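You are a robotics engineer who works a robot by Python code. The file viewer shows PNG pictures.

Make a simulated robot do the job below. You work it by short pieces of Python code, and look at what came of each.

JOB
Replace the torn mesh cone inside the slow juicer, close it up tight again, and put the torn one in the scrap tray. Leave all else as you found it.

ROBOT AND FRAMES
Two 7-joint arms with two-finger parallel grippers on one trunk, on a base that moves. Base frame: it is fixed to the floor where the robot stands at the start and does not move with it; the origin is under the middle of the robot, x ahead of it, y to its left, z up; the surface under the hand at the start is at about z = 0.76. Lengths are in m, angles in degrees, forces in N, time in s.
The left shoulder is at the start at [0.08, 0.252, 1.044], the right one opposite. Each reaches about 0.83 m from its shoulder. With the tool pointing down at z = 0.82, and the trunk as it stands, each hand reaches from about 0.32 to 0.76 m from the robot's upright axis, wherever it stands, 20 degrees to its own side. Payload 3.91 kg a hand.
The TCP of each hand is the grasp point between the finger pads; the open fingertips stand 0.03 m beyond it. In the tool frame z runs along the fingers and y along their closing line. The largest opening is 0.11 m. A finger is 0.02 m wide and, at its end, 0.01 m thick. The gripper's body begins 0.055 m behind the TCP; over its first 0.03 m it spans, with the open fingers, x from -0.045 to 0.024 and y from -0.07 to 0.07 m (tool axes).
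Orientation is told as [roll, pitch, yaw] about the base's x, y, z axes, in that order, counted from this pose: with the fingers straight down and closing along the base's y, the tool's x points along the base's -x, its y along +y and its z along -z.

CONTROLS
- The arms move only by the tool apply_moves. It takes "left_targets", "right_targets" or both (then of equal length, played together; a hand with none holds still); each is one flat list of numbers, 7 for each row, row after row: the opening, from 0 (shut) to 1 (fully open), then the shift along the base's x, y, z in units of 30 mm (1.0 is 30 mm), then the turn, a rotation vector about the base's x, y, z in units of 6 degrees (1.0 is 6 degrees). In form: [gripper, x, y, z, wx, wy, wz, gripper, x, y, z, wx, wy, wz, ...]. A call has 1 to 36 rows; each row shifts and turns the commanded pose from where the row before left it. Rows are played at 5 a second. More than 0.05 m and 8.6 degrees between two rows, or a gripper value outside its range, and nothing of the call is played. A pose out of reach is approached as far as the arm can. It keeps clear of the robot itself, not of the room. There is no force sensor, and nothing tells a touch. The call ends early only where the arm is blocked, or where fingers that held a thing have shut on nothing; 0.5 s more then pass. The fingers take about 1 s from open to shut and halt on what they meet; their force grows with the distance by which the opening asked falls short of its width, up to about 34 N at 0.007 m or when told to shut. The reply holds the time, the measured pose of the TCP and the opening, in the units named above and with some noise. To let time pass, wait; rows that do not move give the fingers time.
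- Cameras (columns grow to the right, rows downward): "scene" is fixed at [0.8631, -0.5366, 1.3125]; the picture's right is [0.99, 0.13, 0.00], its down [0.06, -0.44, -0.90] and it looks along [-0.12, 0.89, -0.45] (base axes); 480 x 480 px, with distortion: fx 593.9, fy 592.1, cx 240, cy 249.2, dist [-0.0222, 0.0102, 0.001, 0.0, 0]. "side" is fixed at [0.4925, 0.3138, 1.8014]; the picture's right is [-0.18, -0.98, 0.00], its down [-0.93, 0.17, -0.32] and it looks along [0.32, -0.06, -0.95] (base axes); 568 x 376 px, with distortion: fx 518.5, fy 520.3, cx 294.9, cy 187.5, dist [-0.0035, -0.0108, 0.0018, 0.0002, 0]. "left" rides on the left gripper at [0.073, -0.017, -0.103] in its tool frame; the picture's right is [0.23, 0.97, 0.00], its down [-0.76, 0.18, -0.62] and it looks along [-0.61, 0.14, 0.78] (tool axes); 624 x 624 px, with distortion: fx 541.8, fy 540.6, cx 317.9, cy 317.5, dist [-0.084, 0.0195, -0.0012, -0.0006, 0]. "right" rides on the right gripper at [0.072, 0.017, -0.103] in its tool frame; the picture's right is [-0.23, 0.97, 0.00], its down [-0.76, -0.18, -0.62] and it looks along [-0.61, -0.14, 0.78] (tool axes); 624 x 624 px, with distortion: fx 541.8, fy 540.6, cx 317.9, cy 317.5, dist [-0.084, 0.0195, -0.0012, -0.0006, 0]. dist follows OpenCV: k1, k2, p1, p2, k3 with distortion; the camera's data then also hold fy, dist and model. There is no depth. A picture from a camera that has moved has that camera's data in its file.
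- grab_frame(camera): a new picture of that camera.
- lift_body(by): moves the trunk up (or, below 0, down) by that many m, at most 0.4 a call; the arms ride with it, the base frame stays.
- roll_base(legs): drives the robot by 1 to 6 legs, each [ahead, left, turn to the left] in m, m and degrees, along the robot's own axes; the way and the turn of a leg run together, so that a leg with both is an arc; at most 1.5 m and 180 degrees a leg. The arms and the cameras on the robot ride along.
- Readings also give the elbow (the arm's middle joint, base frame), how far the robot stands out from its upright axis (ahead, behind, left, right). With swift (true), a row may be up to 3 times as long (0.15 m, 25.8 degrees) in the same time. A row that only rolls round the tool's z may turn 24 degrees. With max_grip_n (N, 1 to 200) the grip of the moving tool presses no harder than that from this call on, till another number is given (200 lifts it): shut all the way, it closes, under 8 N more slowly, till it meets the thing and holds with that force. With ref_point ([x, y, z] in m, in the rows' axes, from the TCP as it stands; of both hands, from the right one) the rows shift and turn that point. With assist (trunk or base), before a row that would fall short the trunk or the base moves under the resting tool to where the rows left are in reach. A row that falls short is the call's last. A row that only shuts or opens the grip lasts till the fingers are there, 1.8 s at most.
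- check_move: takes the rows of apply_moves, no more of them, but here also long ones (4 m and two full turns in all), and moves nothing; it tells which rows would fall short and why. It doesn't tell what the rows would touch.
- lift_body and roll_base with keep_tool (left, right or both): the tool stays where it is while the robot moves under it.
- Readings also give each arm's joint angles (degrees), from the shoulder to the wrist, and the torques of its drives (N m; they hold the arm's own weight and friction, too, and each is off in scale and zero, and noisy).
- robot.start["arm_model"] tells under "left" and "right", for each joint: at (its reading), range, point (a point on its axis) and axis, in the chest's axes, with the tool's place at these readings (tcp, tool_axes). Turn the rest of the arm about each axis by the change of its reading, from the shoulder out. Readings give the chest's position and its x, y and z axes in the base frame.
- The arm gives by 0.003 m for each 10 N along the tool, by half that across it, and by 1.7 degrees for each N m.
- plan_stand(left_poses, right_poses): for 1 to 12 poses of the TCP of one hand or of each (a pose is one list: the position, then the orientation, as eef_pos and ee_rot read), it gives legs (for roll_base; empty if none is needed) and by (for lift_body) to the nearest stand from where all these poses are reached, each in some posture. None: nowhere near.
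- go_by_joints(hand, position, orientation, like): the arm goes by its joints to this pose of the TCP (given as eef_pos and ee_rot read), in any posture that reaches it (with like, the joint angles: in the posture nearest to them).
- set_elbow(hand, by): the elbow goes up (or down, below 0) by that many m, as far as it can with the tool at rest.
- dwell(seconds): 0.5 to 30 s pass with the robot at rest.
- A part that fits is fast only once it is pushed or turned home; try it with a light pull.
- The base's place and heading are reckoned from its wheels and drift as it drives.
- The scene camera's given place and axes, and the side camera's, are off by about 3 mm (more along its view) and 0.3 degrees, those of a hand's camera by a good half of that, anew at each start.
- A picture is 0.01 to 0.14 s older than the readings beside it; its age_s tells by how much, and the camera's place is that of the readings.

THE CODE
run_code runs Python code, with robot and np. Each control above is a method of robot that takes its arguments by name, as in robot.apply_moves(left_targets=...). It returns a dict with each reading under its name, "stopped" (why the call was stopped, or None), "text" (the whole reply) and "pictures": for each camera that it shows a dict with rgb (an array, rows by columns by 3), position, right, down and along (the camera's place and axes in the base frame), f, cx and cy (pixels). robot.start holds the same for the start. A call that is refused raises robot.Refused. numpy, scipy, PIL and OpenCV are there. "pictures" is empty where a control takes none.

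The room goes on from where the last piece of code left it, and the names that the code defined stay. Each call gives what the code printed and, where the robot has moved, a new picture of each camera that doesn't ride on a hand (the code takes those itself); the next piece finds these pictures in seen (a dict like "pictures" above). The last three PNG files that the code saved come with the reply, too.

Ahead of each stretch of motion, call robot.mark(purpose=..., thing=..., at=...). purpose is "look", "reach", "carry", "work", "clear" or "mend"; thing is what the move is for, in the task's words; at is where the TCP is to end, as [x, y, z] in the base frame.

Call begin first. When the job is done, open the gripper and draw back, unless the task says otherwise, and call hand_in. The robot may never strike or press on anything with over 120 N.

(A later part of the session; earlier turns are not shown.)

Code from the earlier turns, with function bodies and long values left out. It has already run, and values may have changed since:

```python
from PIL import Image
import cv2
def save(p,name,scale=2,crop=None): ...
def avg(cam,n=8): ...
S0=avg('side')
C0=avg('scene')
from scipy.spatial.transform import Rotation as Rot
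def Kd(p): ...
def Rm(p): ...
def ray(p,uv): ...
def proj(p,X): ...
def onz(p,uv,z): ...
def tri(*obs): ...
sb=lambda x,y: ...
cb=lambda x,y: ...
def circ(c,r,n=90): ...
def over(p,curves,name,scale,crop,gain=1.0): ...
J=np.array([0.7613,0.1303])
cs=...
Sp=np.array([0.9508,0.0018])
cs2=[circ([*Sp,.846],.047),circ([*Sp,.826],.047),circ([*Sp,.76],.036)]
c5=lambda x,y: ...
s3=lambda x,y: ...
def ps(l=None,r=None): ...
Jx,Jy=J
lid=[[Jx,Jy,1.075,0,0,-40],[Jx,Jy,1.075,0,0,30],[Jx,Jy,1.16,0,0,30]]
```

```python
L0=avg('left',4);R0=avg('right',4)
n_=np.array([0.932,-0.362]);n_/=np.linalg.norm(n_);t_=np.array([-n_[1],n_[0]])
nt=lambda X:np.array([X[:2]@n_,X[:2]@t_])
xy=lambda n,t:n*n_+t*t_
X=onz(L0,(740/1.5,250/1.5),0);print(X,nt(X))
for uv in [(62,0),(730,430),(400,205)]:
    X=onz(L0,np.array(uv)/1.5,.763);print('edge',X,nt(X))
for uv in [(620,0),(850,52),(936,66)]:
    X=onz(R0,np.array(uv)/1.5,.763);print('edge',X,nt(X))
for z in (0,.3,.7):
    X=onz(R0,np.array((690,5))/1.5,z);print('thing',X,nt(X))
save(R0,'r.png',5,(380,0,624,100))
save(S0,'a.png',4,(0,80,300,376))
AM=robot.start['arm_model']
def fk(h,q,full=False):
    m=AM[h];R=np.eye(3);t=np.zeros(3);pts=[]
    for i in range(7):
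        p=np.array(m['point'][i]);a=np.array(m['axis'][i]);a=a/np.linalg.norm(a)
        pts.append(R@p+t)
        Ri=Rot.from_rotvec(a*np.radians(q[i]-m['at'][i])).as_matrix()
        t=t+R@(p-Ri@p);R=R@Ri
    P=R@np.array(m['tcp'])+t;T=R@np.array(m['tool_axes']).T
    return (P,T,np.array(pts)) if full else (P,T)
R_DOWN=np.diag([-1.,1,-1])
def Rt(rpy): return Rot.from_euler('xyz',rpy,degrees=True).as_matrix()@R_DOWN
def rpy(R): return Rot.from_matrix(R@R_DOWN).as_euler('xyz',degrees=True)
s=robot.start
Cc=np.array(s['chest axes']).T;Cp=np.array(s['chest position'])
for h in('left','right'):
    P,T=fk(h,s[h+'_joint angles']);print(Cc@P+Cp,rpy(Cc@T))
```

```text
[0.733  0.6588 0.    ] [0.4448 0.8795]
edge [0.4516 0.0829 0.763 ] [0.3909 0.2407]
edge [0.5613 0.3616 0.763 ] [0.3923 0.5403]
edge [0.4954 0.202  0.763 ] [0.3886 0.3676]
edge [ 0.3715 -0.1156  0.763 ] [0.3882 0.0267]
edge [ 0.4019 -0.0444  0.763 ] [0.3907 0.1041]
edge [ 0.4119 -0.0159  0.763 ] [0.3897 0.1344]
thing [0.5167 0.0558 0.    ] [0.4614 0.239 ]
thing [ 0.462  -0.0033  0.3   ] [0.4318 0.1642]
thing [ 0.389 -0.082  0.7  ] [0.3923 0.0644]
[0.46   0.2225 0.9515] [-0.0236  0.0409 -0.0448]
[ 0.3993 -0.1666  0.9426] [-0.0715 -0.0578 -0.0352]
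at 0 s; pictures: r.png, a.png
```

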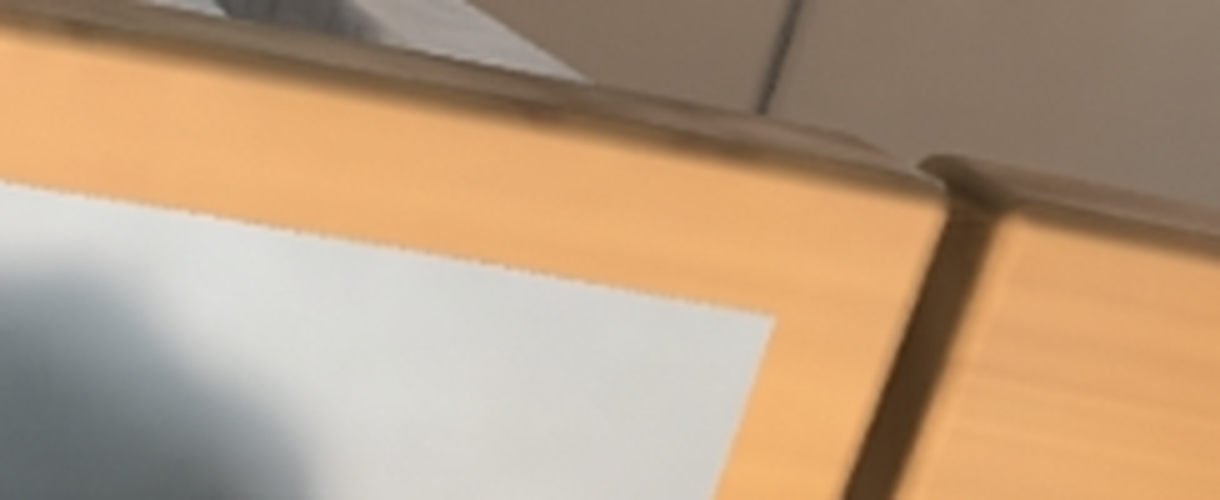

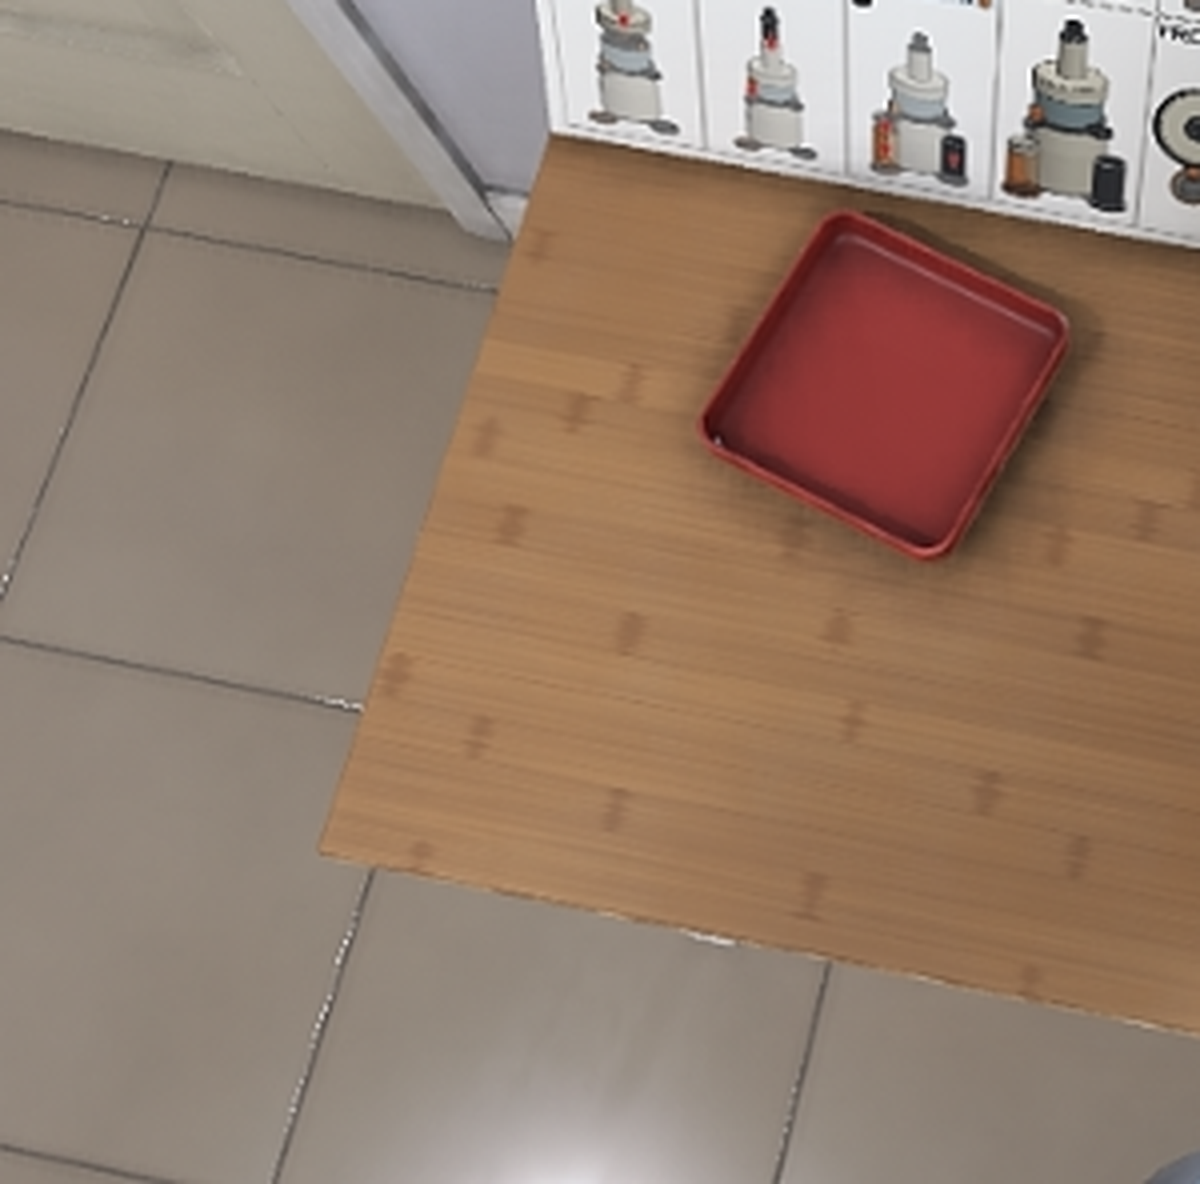

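```python
import time
t0=time.time()
for P in ([.91,.02,.85,0,0,-20],[.951,.002,.85,0,-20,-20],[.951,.002,.85,0,-40,-20],[1.0,-.02,.85,0,0,-20],[1.05,-.04,.85,0,0,-20]):
    print(P);ps(None,[P]);ps([P])
print(time.time()-t0)
print('combo')
ps(None,[[.951,.002,.85,0,0,-20],[Jx,Jy,1.12,0,0,-20]])
ps([[.951,.002,.85,0,0,-20],[Jx,Jy,1.12,0,0,-20]])
ps([[.888,.398,.86,0,0,0],[Jx,Jy,1.16,0,0,0]],[[Jx,Jy,1.14,0,0,0]])
ps([[.888,.398,.86,0,0,0],[Jx,Jy,1.16,0,0,0]],[[Jx,Jy,1.14,0,0,0],[.91,.0,.85,0,0,0]])
```

```text
[0.91, 0.02, 0.85, 0, 0, -20]
legs: [[0.375, 0.3, 0.0]]
by: 0.0
legs: [[0.15, 0.075, 0.0], [0.0, 0.0, -60.0]]
by: 0.0
[0.951, 0.002, 0.85, 0, -20, -20]
legs: [[0.3, 0.3, 0.0]]
by: 0.0
legs: [[0.15, 0.075, 0.0], [0.0, 0.0, -60.0]]
by: 0.0
[0.951, 0.002, 0.85, 0, -40, -20]
legs: [[0.15, 0.075, 0.0], [0.0, 0.0, 30.0]]
by: 0.0
legs: [[0.15, 0.075, 0.0], [0.0, 0.0, -30.0]]
by: -0.1
[1.0, -0.02, 0.85, 0, 0, -20]
legs: [[0.375, 0.3, 0.0], [0.0, 0.0, 15.0]]
by: 0.0
legs: [[0.375, 0.3, 0.0], [0.0, 0.0, -60.0]]
by: 0.0
[1.05, -0.04, 0.85, 0, 0, -20]
legs: [[0.525, 0.3, 0.0]]
by: 0.1
legs: [[0.375, 0.3, 0.0], [0.0, 0.0, -90.0]]
by: 0.1
2.0206210613250732
combo
legs: [[0.375, 0.3, 0.0]]
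by: 0.0
legs: [[0.15, 0.075, 0.0], [0.0, 0.0, -60.0]]
by: 0.0
legs: [[0.375, 0.3, 0.0], [0.0, 0.0, -15.0]]
by: 0.1
legs: [[0.525, 0.3, 0.0], [0.0, 0.0, -15.0]]
by: 0.1
at 0 s; pictures: scene, side
```

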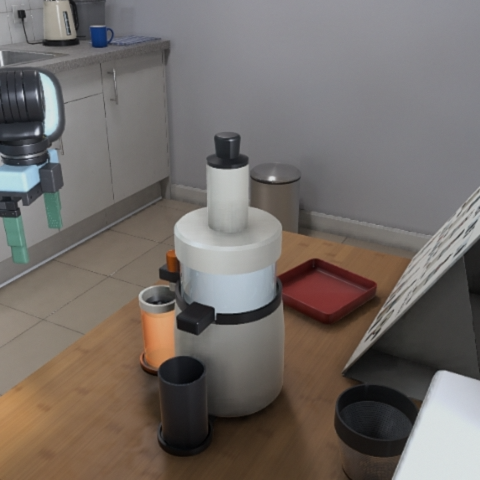

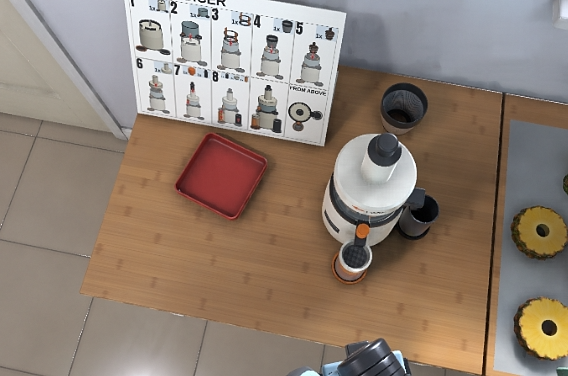

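```python
def rv2m(a,th):
    K=np.array([[0,-a[2],a[1]],[a[2],0,-a[0]],[-a[1],a[0],0]]);return np.eye(3)+np.sin(th)*K+(1-np.cos(th))*K@K
MD={h:dict(p=np.array(AM[h]['point']),a=np.array(AM[h]['axis'])/np.linalg.norm(AM[h]['axis'],axis=1)[:,None],at=np.array(AM[h]['at']),rg=np.array(AM[h]['range']),tcp=np.array(AM[h]['tcp']),T=np.array(AM[h]['tool_axes']).T) for h in AM}
def fkj(h,q):
    m=MD[h];R=np.eye(3);t=np.zeros(3);pts=np.zeros((7,3));ax=np.zeros((7,3))
    for i in range(7):
        p=m['p'][i];pts[i]=R@p+t;ax[i]=R@m['a'][i]
        Ri=rv2m(m['a'][i],np.radians(q[i]-m['at'][i]));t=t+R@(p-Ri@p);R=R@Ri
    P=R@m['tcp']+t
    return P,R@m['T'],pts,np.vstack([np.cross(ax,P-pts).T,ax.T*.2])
def ik(h,P,T,Cp,Cc,q0=None,it=120):
    m=MD[h];q=np.array(m['at'] if q0 is None else q0,float);Pc=Cc.T@(np.array(P)-Cp);Tc=Cc.T@T
    for k in range(it):
        p,R,pts,Jm=fkj(h,q);E=Tc@R.T
        e=np.r_[Pc-p,.2*cv2.Rodrigues(E)[0].ravel()]
        Jp=Jm.T@np.linalg.inv(Jm@Jm.T+1e-4*np.eye(6))
        g=(np.exp(-(q-m['rg'][:,0])/15)-np.exp(-(m['rg'][:,1]-q)/15))*(.3 if k<it-8 else 0)
        dq=np.degrees(Jp@e+(np.eye(7)-Jp@Jm)@g);dq*=min(1,12/abs(dq).max())
        q=np.clip(q+dq,m['rg'][:,0],m['rg'][:,1])
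    mg=np.minimum(q-m['rg'][:,0],m['rg'][:,1]-q)
    return q,np.linalg.norm(e),mg.min(),Cc@pts[3]+Cp
def chest(bx,by,hd,z,cx=.04,pitch=25):
    Rz=Rot.from_euler('z',hd,degrees=True).as_matrix()
    return np.array([bx,by,0])+Rz@np.array([cx,0,z]),Rz@Rot.from_euler('y',pitch,degrees=True).as_matrix()
def test(st,poses):
    Cp,Cc=chest(*st) if len(st)>2 else st
    for h,nm,P,yaw in poses:
        q,e,mg,el=ik(h,P,Rt([0,0,yaw]) if np.isscalar(yaw) else Rt(yaw),Cp,Cc)
        print('  ',h,nm,q.round(0),'err %.4f mg %.0f'%(e,mg),el.round(2))
for z in (1.16,1.21,1.26):
    print('X',z)
    test((.40,.33,-45,z),[('left','lid',[Jx,Jy,1.075],-70),('left','lidup',[Jx,Jy,1.15],-20),('left','liddown',[*xy(.53,.62),.865],-20),('left','tray',[.888,.398,.85],-20),('left','spare',[.951,.002,.85],-45),('right','aug',[Jx,Jy,1.02],0),('right','augup',[Jx,Jy,1.14],0)])
    print('Y',z)
    test((.40,.33,-15,z),[('left','lid',[Jx,Jy,1.075],-70),('left','lidup',[Jx,Jy,1.15],-20),('left','liddown',[*xy(.53,.62),.865],-20),('left','tray',[.888,.398,.85],-20),('right','spare',[.951,.002,.85],-20),('right','tray',[.888,.398,.85],30),('right','aug',[Jx,Jy,1.02],0),('right','augup',[Jx,Jy,1.14],0)])
```

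```text
X 1.16
   left lid [ 137.   34.  -94.  118.  -70.   89. -122.] err 0.0000 mg 26 [0.93 0.39 1.26]
   left lidup [145.  33. -91. 111. -61.  95. -76.] err 0.0000 mg 20 [0.91 0.4  1.3 ]
   left liddown [  74.   84.  -86.  144. -127.   85.  -72.] err 0.1483 mg 0 [0.89 0.66 1.11]
   left tray [  71.   91.  -71.  135. -108.   72. -108.] err 0.0000 mg 9 [0.87 0.69 1.14]
   left spare [ 108.   20.  -98.   61.  -91.   78. -138.] err 0.0000 mg 34 [0.91 0.3  1.11]
   right aug [ 129.   -5.  -95.   88.  -76.   85. -133.] err 0.0000 mg 18 [ 0.53 -0.07  1.23]
   right augup [ 142.   -6.  -89.   80.  -63.   93. -139.] err 0.0000 mg 17 [ 0.51 -0.05  1.3 ]
Y 1.16
   left lid [ 134.   -2.  -91.   88.  -71.   89. -145.] err 0.0000 mg 21 [0.81 0.43 1.26]
   left lidup [ 144.   -3.  -90.   81.  -61.   92. -100.] err 0.0000 mg 20 [0.79 0.44 1.31]
   left liddown [ 109.   38. -107.  139. -109.   81.  -82.] err 0.0000 mg 5 [0.84 0.67 1.11]
   left tray [ 108.   43. -100.  110. -101.   77. -116.] err 0.0000 mg 34 [0.83 0.69 1.11]
   right spare [ 108.   23.  -98.   64.  -92.   78. -133.] err 0.0000 mg 37 [ 0.67 -0.11  1.11]
   right tray [ 103.  -23.  -96.   50.  -98.   82. -150.] err 0.0036 mg 0 [0.71 0.15 1.09]
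   right aug [ 131.   32.  -97.  118.  -77.   85. -110.] err 0.0000 mg 26 [ 0.63 -0.15  1.23]
   right augup [ 143.   31.  -91.  110.  -62.   94. -115.] err 0.0000 mg 21 [ 0.61 -0.14  1.29]
X 1.21
   left lid [ 132.   35.  -97.  120.  -77.   86. -121.] err 0.0000 mg 24 [0.93 0.39 1.28]
   left lidup [140.  34. -93. 116. -67.  91. -73.] err 0.0000 mg 24 [0.92 0.39 1.32]
   left liddown [  67.   77.  -91.  144. -139.   82.  -71.] err 0.0955 mg 0 [0.89 0.64 1.12]
   left tray [  67.   87.  -76.  131. -115.   67. -106.] err 0.0000 mg 13 [0.88 0.68 1.17]
   left spare [ 102.   17.  -97.   56.  -95.   74. -140.] err 0.0000 mg 32 [0.89 0.29 1.12]
   right aug [ 123.   -5.  -97.   89.  -82.   83. -132.] err 0.0000 mg 18 [ 0.54 -0.08  1.25]
   right augup [ 137.   -5.  -91.   84.  -68.   89. -136.] err 0.0000 mg 18 [ 0.52 -0.06  1.32]
Y 1.21
   left lid [ 129.   -2.  -94.   90.  -76.   86. -143.] err 0.0000 mg 21 [0.82 0.43 1.28]
   left lidup [139.  -3. -92.  86. -66.  89. -97.] err 0.0000 mg 20 [0.8  0.44 1.34]
   left liddown [ 100.   38. -107.  135. -118.   80.  -84.] err 0.0000 mg 9 [0.83 0.67 1.12]
   left tray [ 101.   42. -100.  106. -106.   75. -117.] err 0.0000 mg 38 [0.82 0.69 1.13]
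   right spare [ 102.   20.  -96.   59.  -95.   74. -135.] err 0.0000 mg 37 [ 0.67 -0.09  1.13]
   right tray [  96.  -23.  -96.   44. -103.   79. -154.] err 0.0255 mg 0 [0.7  0.15 1.1 ]
   right aug [ 125.   32. -100.  119.  -84.   82. -108.] err 0.0000 mg 25 [ 0.64 -0.15  1.25]
   right augup [ 138.   32.  -93.  115.  -68.   90. -112.] err 0.0000 mg 25 [ 0.62 -0.14  1.32]
X 1.26
   left lid [ 126.   35.  -99.  121.  -84.   83. -119.] err 0.0000 mg 23 [0.94 0.38 1.3 ]
   left lidup [135.  35. -96. 119. -73.  87. -72.] err 0.0000 mg 25 [0.93 0.39 1.35]
   left liddown [  59.   71.  -91.  144. -146.   79.  -72.] err 0.0328 mg 0 [0.89 0.63 1.14]
   left tray [  63.   83.  -79.  125. -121.   62. -105.] err 0.0000 mg 19 [0.88 0.66 1.2 ]
   left spare [  97.   14.  -96.   48.  -97.   71. -144.] err 0.0000 mg 28 [0.88 0.28 1.14]
   right aug [ 117.   -5.  -99.   89.  -88.   81. -131.] err 0.0000 mg 18 [ 0.54 -0.08  1.26]
   right augup [ 132.   -5.  -94.   87.  -73.   86. -134.] err 0.0000 mg 18 [ 0.53 -0.07  1.34]
Y 1.26
   left lid [ 124.   -3.  -96.   91.  -81.   83. -142.] err 0.0000 mg 20 [0.83 0.43 1.3 ]
   left lidup [134.  -3. -94.  89. -71.  85. -95.] err 0.0000 mg 20 [0.81 0.43 1.36]
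   left liddown [  91.   38. -107.  130. -126.   79.  -87.] err 0.0000 mg 14 [0.81 0.67 1.13]
   left tray [  94.   40. -100.  101. -111.   71. -119.] err 0.0000 mg 43 [0.82 0.68 1.15]
   right spare [  97.   17.  -95.   51.  -98.   71. -139.] err 0.0000 mg 33 [ 0.67 -0.08  1.15]
   right tray [  90.  -23.  -97.   35. -108.   75. -158.] err 0.0636 mg 0 [0.69 0.16 1.12]
   right aug [ 119.   31. -102.  119.  -92.   80. -108.] err 0.0000 mg 25 [ 0.64 -0.15  1.27]
   right augup [ 133.   32.  -96.  118.  -74.   86. -111.] err 0.0000 mg 26 [ 0.63 -0.15  1.34]
at 0 s; pictures: none, as the robot has not moved
```

```python
robot.mark(purpose='reach',thing='slow juicer lid',at=[Jx,Jy,1.078])
o=robot.lift_body(by=0.13);print(o['text'])
```

```text
time: 2.2
left_eef_pos: [0.4598, 0.2245, 1.0822]
left_ee_rot: [0.0, 0.1, 0.1]
left_opening: 0.11
left_joint angles: [101.8, 43.1, -58.7, 109.5, -89.7, 115.1, -115.6]
left_joint torques: [17.96, 1.62, 7.71, -0.16, 0.06, 0.12, -0.11]
left_elbow: [0.3112, 0.4613, 1.1394]
right_eef_pos: [0.3989, -0.1663, 1.0724]
right_ee_rot: [-0.1, 0.1, 0.0]
right_opening: 0.1102
right_joint angles: [100.5, 37.9, -58.9, 121.2, -86.1, 115.1, -98.5]
right_joint torques: [17.34, 0.1, 4.07, 0.82, 0.11, 0.03, 0.36]
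right_elbow: [0.3296, -0.4345, 1.1283]
trunk travel left (down, up): [-0.436, 0.079]
robot x, y, heading: [0.0034, -0.0022, 0.2]
stands out: [0.51, 0.28, 0.538, 0.512]
chest position: [0.0356, 0.0002, 1.1818]
chest axes: [[0.9218, 0.0, -0.3877], [0.0, 1.0, -0.0001], [0.3877, 0.0, 0.9218]]
at 2 s; pictures: scene, side
```

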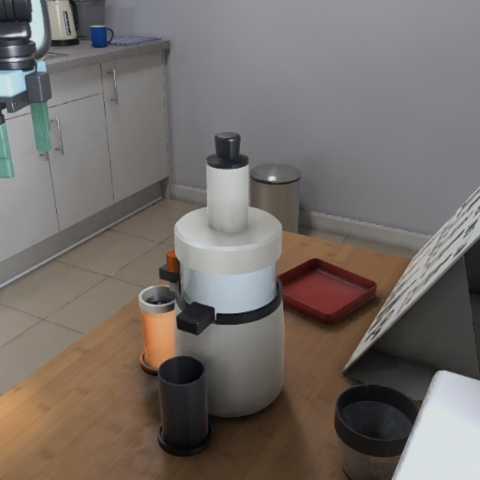

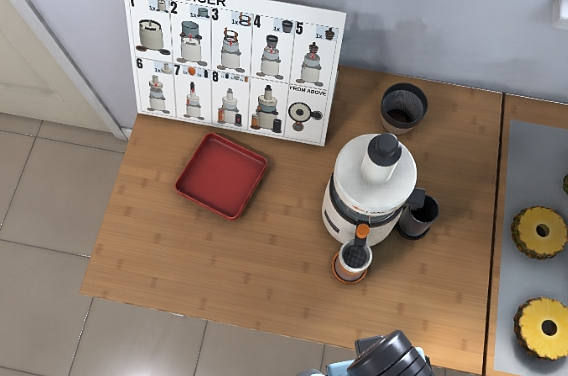

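```python
from scipy.spatial.transform import Slerp
from scipy.interpolate import PchipInterpolator
CM={};LAST={}
def sync(o,hs=('left','right')):
    LAST.update(o)
    for h in hs:
        g=CM[h][2] if h in CM else 1.0
        CM[h]=(np.array(o[h+'_eef_pos'],float),Rt(o[h+'_ee_rot']),g)
def brief(o,hs=('left','right')):
    print('t',o['time'],'stopped',o['stopped'],'chest',o['chest position'])
    for h in hs: print(' ',h,o[h+'_eef_pos'],o[h+'_ee_rot'],'open',o[h+'_opening'],'\n    q',o[h+'_joint angles'],'tau',o[h+'_joint torques'],'el',o[h+'_elbow'])
    ex=[l for l in o['text'].split('\n') if l.split(':')[0] not in o]
    if ex: print(ex)
def toR(r): 
    if np.isscalar(r): return Rt([0,0,r])
    r=np.array(r,float); return r if r.ndim==2 else Rt(r)
def path(h,wps):
    # wps: (pos, orientation, grip, nrows); smooth interpolation through them
    P,R,g=CM[h];Ps=[P];Rs=[R];gs=[g];ts=[0]
    for p,r,gg,n in wps:
        Ps.append(Ps[-1] if p is None else np.array(p,float));Rs.append(Rs[-1] if r is None else toR(r));gs.append(gs[-1] if gg is None else gg);ts.append(ts[-1]+n)
    k=np.arange(1,ts[-1]+1)
    return list(zip(PchipInterpolator(ts,np.array(Ps))(k),Slerp(ts,Rot.from_matrix(Rs))(k).as_matrix(),np.interp(k,ts,gs)))
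def rows(h,pl):
    P,R,g=CM[h];out=[]
    for p,r,gg in pl:
        out+=[float(gg),*((p-P)/.03),*(Rot.from_matrix(r@R.T).as_rotvec(degrees=True)/6)];P,R=p,r
    return [float(x) for x in out]
def mv(left=None,right=None,check=False,quiet=False,**kw):
    pl={h:path(h,w) for h,w in(('left',left),('right',right)) if w}
    n=max(len(v) for v in pl.values())
    for h in pl: pl[h]+=[pl[h][-1]]*(n-len(pl[h]))
    a={h+'_targets':rows(h,pl[h]) for h in pl}
    if check:
        for h in pl:
            A=np.array(a[h+'_targets']).reshape(-1,7);print(h,n,'max step',np.linalg.norm(A[:,1:4],axis=1).max()*.03,np.linalg.norm(A[:,4:],axis=1).max()*6)
        print(robot.check_move(**a)['text']);return
    o=robot.apply_moves(**a,**kw);LAST.update(o)
    for h in pl:
        CM[h]=pl[h][-1]
        if not quiet: print(h,'err mm',((np.array(o[h+'_eef_pos'])-CM[h][0])*1e3).round(1),'deg',Rot.from_matrix(Rt(o[h+'_ee_rot'])@CM[h][1].T).as_rotvec(degrees=True).round(1))
    if o['stopped']: sync(o,pl.keys())
    if not quiet or o['stopped']: brief(o,pl.keys())
    return o
sync(o)
robot.mark(purpose='reach',thing='slow juicer',at=[0.636,-0.083,1.072])
o=mv(right=[([.33,-.36,1.072],15,1,7)])
robot.mark(purpose='reach',thing='slow juicer lid',at=[Jx,Jy,1.078])
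o=robot.roll_base(legs=[[0.17,0.30,-15]]);print(o['text']);sync(o)
```

```text
right err mm [-0.5  0.7  2.3] deg [ 0.1 -0.2 -0.1]
t 4.0 stopped None chest [0.034, -0.0004, 1.1844]
  right [0.3295, -0.3593, 1.0743] [0.0, -0.2, 14.9] open 0.1102 
    q [105.7, 82.0, -64.4, 133.5, -77.7, 104.0, -142.2] tau [9.65, 0.64, 3.66, -0.29, -0.07, 0.05, 0.35] el [0.1239, -0.5758, 1.1812]
time: 7.5
left_eef_pos: [0.7043, 0.3688, 1.083]
left_ee_rot: [0.0, 0.1, -14.9]
left_opening: 0.11
left_joint angles: [101.6, 43.1, -58.8, 109.5, -89.8, 115.0, -115.7]
left_joint torques: [17.63, 1.34, 7.07, -0.42, -0.03, -0.01, -0.15]
left_elbow: [0.6229, 0.6379, 1.1417]
right_eef_pos: [0.4296, -0.1587, 1.0717]
right_ee_rot: [-0.1, -0.2, -0.2]
right_opening: 0.1102
right_joint angles: [105.7, 82.0, -64.5, 133.5, -77.7, 104.1, -142.1]
right_joint torques: [9.0, 1.03, 3.66, -0.39, 0.02, -0.01, 0.32]
right_elbow: [0.1757, -0.3166, 1.1802]
trunk travel left (down, up): [-0.437, 0.078]
robot x, y, heading: [0.2017, 0.2721, -15.0]
stands out: [0.509, 0.28, 0.538, 0.648]
chest position: [0.2365, 0.2656, 1.1848]
chest axes: [[0.8918, -0.2393, -0.384], [0.2591, 0.9659, -0.0003], [0.371, -0.0992, 0.9233]]
at 8 s; pictures: scene, side
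```

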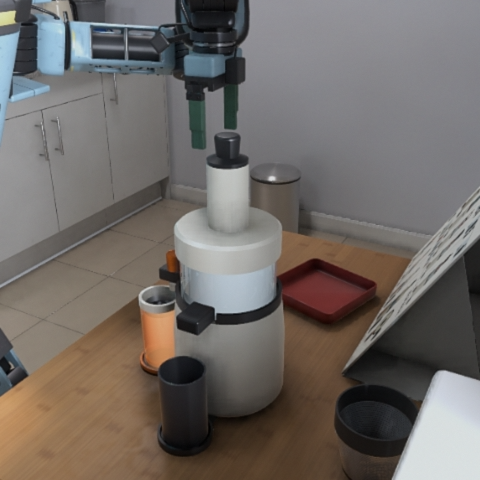

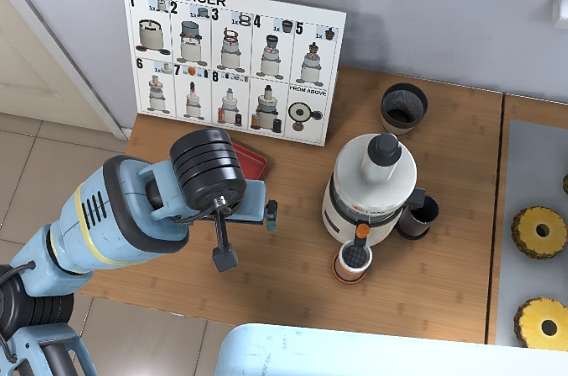

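```python
C1=avg('scene',4);S1=avg('side',4);L1=avg('left',4);R1=avg('right',4)
save(np.clip(C1['rgb']*1.5,0,255).astype(np.uint8),'a.png',8,(0,300,100,430))
save(L1,'l.png',1.5);save(R1,'r.png',1.5)
b=np.array(o['robot x, y, heading']);fw=np.array([np.cos(np.radians(b[2])),np.sin(np.radians(b[2]))]);lf=np.array([-fw[1],fw[0]])
for uv in [(27,375),(12,348),(0,330)]:
    v=ray(C1,uv)
    for lat in(-.1,-.05,0,.05,.1):
        s_=(lat-(C1['position'][:2]-b[:2])@lf)/(v[:2]@lf);X=C1['position']+s_*v;print(uv,lat,'ahead %.3f z %.3f'%((X[:2]-b[:2])@fw,X[2]),nt(X))
for z in(1.4,1.5,1.6):
    X=onz(S1,(300,325),z);print(z,(X[:2]-b[:2])@fw,(onz(S1,(222,345),z)[:2]-b[:2])@lf)
print(nt(b))
```

```text
(27, 375) -0.1 ahead 0.309 z 0.775 [0.4074 0.2608]
(27, 375) -0.05 ahead 0.256 z 0.722 [0.3494 0.3047]
(27, 375) 0 ahead 0.203 z 0.669 [0.2914 0.3487]
(27, 375) 0.05 ahead 0.150 z 0.616 [0.2334 0.3927]
(27, 375) 0.1 ahead 0.097 z 0.564 [0.1755 0.4366]
(12, 348) -0.1 ahead 0.291 z 0.817 [0.3896 0.2588]
(12, 348) -0.05 ahead 0.236 z 0.768 [0.3298 0.3026]
(12, 348) 0 ahead 0.182 z 0.719 [0.2701 0.3464]
(12, 348) 0.05 ahead 0.127 z 0.671 [0.2104 0.3901]
(12, 348) 0.1 ahead 0.072 z 0.622 [0.1506 0.4339]
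(0, 330) -0.1 ahead 0.275 z 0.843 [0.3742 0.2571]
(0, 330) -0.05 ahead 0.219 z 0.797 [0.3129 0.3007]
(0, 330) 0 ahead 0.163 z 0.751 [0.2517 0.3444]
(0, 330) 0.05 ahead 0.107 z 0.705 [0.1904 0.388 ]
(0, 330) 0.1 ahead 0.051 z 0.659 [0.1292 0.4316]
1.4 0.2979900636704266 0.17047577741109732
1.5 0.2910414867978953 0.15679065231417894
1.6 0.28409290992536396 0.14310552721726066
[0.0895 0.3267]
at 8 s; pictures: a.png, l.png, r.png
```

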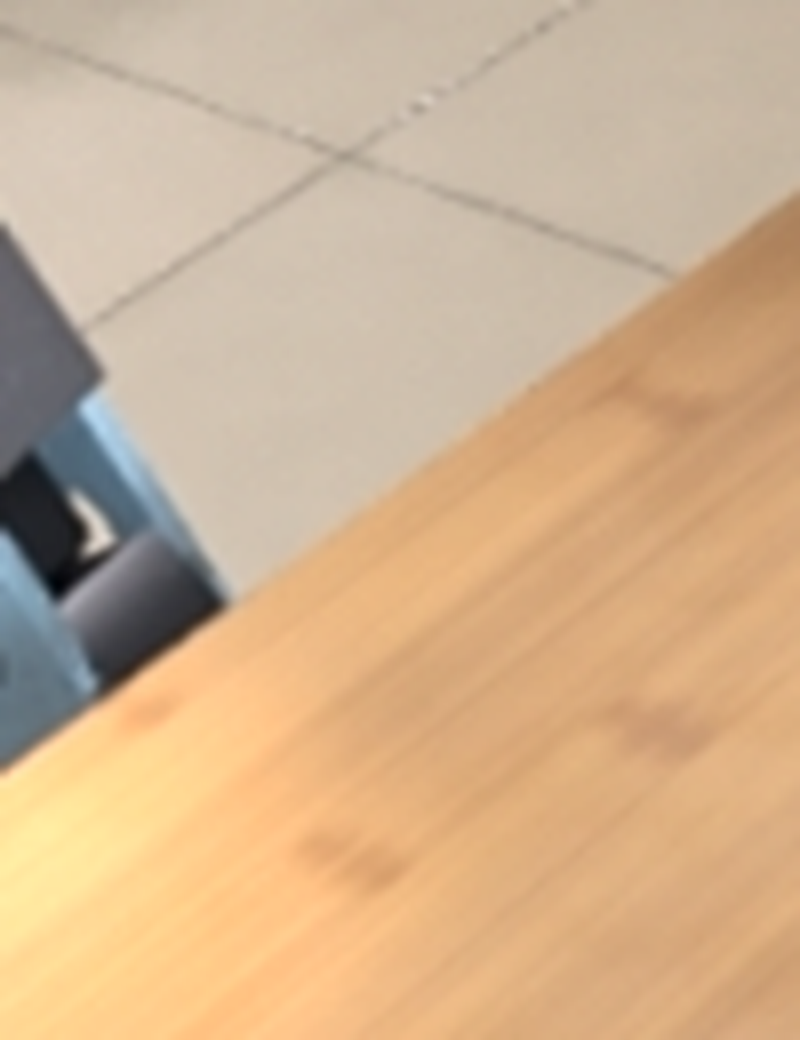

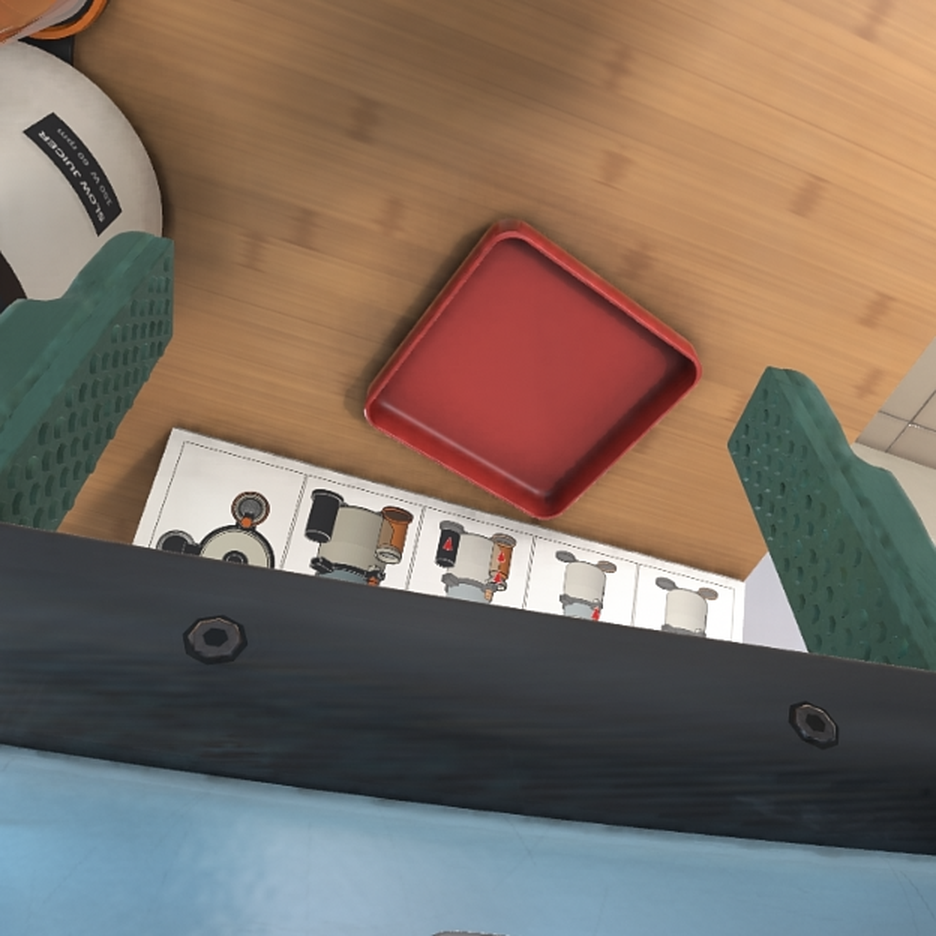

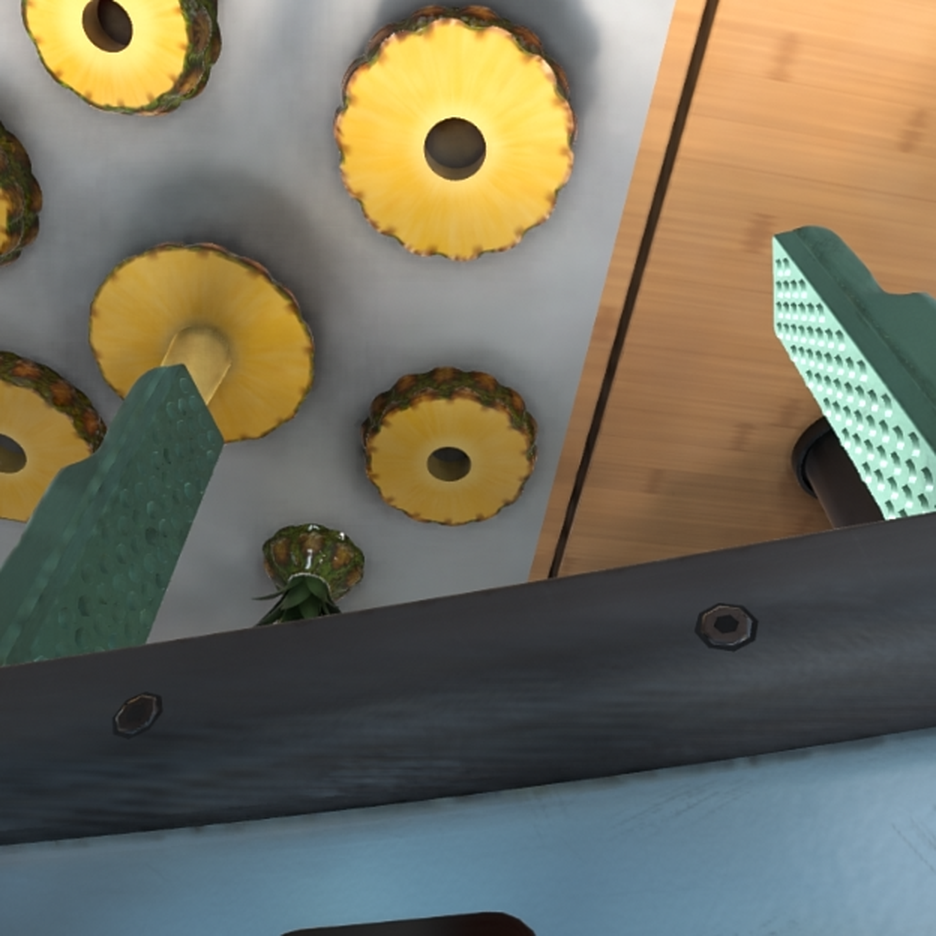

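```python
d=xy(.22,.47)-b[:2];print(d@fw,d@lf)
o=robot.roll_base(legs=[[float(d@fw),float(d@lf),0]]);print(o['text']);sync(o)
L2=avg('left',4);R2=avg('right',4)
save(L2,'l.png',1.5);save(R2,'r.png',1.5)
```

```text
0.1452774993612234 0.12833293147776573
time: 9.7
left_eef_pos: [0.88, 0.4557, 1.0821]
left_ee_rot: [0.0, 0.2, -15.0]
left_opening: 0.11
left_joint angles: [101.6, 43.1, -58.8, 109.5, -89.8, 115.0, -115.7]
left_joint torques: [17.79, 1.1, 7.36, -0.61, 0.02, 0.0, -0.17]
left_elbow: [0.798, 0.7206, 1.1439]
right_eef_pos: [0.6027, -0.0737, 1.0726]
right_ee_rot: [-0.1, -0.1, -0.3]
right_opening: 0.1102
right_joint angles: [105.7, 82.0, -64.5, 133.5, -77.7, 104.1, -142.1]
right_joint torques: [8.94, 0.68, 3.68, -0.32, 0.03, 0.06, 0.35]
right_elbow: [0.348, -0.2321, 1.1836]
trunk travel left (down, up): [-0.437, 0.078]
robot x, y, heading: [0.3772, 0.3578, -15.1]
stands out: [0.51, 0.28, 0.538, 0.647]
chest position: [0.4109, 0.351, 1.1841]
chest axes: [[0.8913, -0.2407, -0.3844], [0.2606, 0.9655, -0.0004], [0.3712, -0.0998, 0.9232]]
at 10 s; pictures: scene, side, l.png, r.png
```

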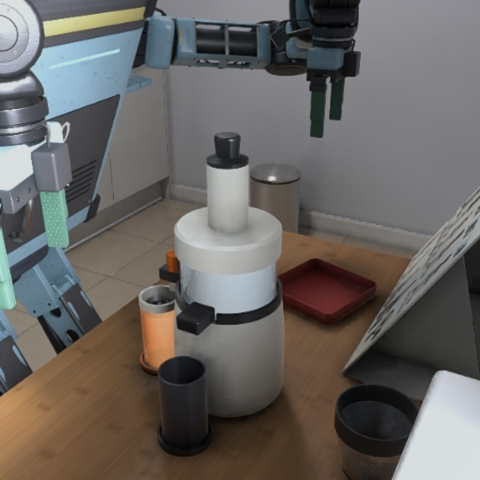

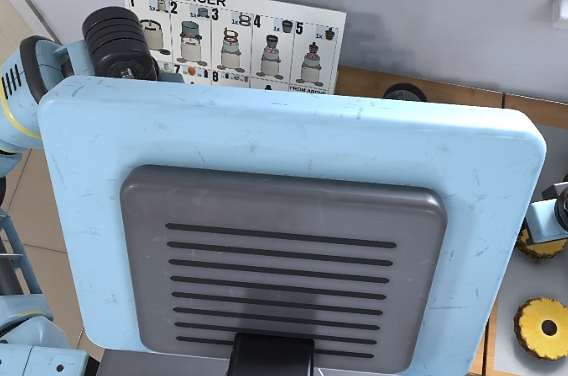

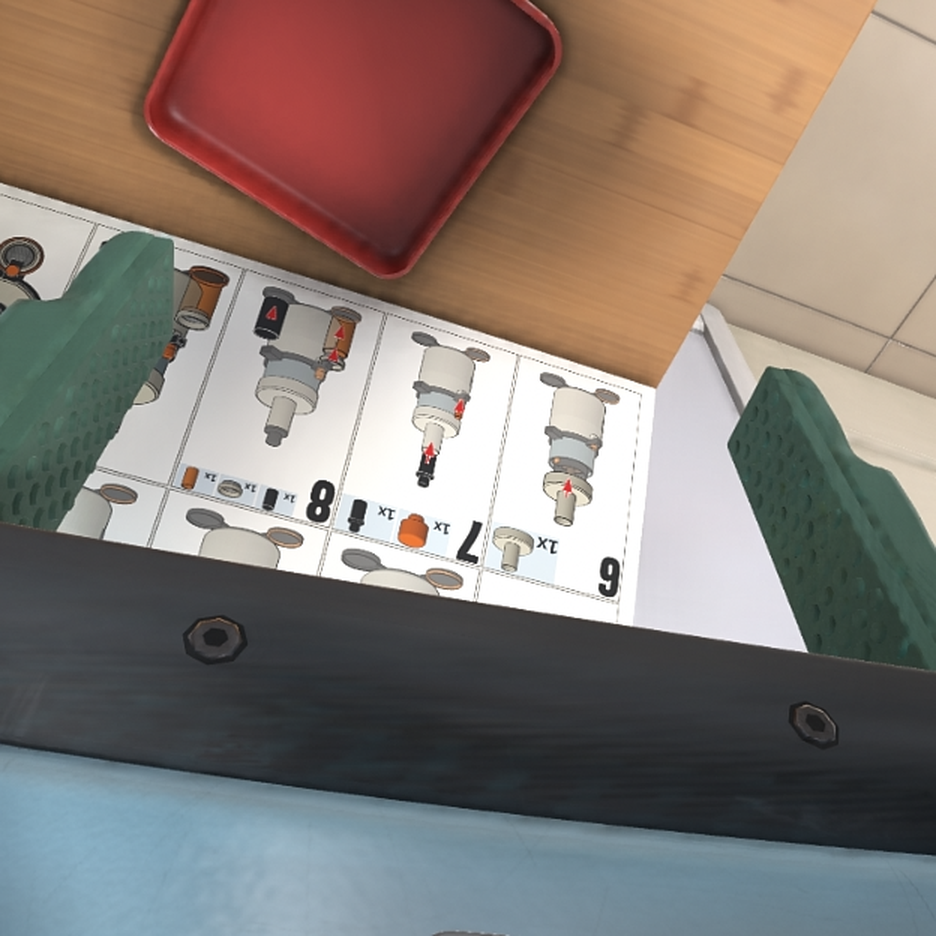

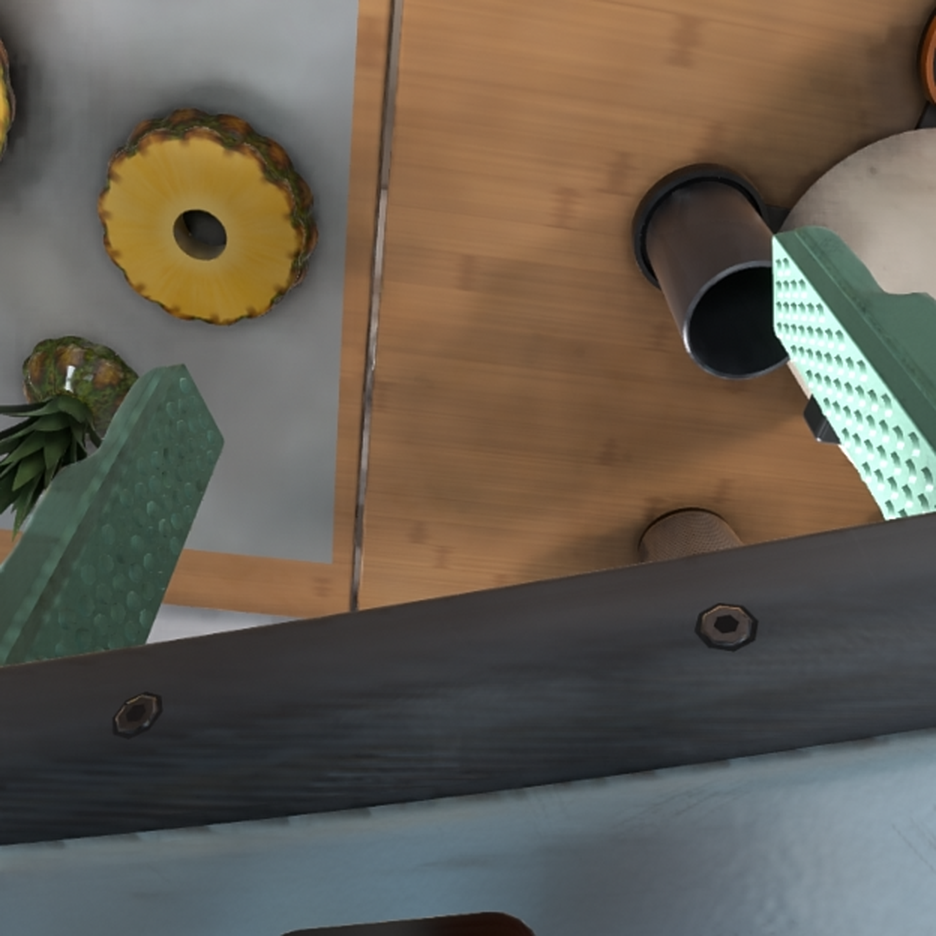

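```python
im=Image.fromarray(L2['rgb']).crop((100,160,450,410)).rotate(180).resize((1400,1000),Image.LANCZOS);im.save('a.png')
h15=lambda x,y:(x/1.5-.5,y/1.5-.5)
print(onz(L2,h15(393,277),.785),'vs .9852 .4077');print(onz(L2,h15(146,115),.785),'vs .8999 .2988');print(onz(L2,h15(562,45),.785),'vs .8768 .4967')
print(onz(L2,h15(656,386),.765),onz(S0,s3(414,338),.765),onz(L1,h15(745,582),.765))
print(onz(L1,h15(174,429),.765))
print(onz(R2,h15(332,563),.764),onz(S0,s3(1532,361),.764))
# ortho views for registration
def ortho(p,x0,x1,y0,y1,z,res=.001):
    xs=np.arange(x1,x0,-res);ys=np.arange(y1,y0,-res);Y,X=np.meshgrid(ys,xs)
    W=np.c_[X.ravel(),Y.ravel(),np.full(X.size,z)]
    uv=proj(p,W).reshape(*X.shape,2).astype(np.float32)
    return cv2.remap(p['rgb'],uv[...,0],uv[...,1],cv2.INTER_CUBIC)
over(R2,[circ([.7204,.0249,.8644],.0275),circ([*Sp,.764],.034),circ([*J,.764],.075)],'r.png',3,(350,50,624,400))
C2=avg('scene',4)
def fingers(h,o):
    P=np.array(o[h+'_eef_pos']);R=Rt(o[h+'_ee_rot']);w=o[h+'_opening']/2;pts=[]
    for sgn in(-1,1):
        for x in(-.01,.01):
            pts+=[[x,sgn*w,z] for z in np.linspace(-.03,.03,13)]
        pts+=[[x,sgn*w,.03] for x in np.linspace(-.01,.01,7)]
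    return np.array(pts)@R.T+P
over(C2,[fingers('left',o),fingers('right',o)],'b.png',4,(0,40,380,330))
```

```text
[0.9871 0.4061 0.785 ] vs .9852 .4077
[0.8988 0.2963 0.785 ] vs .8999 .2988
[0.8766 0.4927 0.785 ] vs .8768 .4967
[1.0725 0.5569 0.765 ] [1.0747 0.563  0.765 ] [1.0706 0.5567 0.765 ]
[0.9193 0.1674 0.765 ]
[ 0.9042 -0.2506  0.764 ] [ 0.9083 -0.2466  0.764 ]
at 10 s; pictures: a.png, r.png, b.png
```

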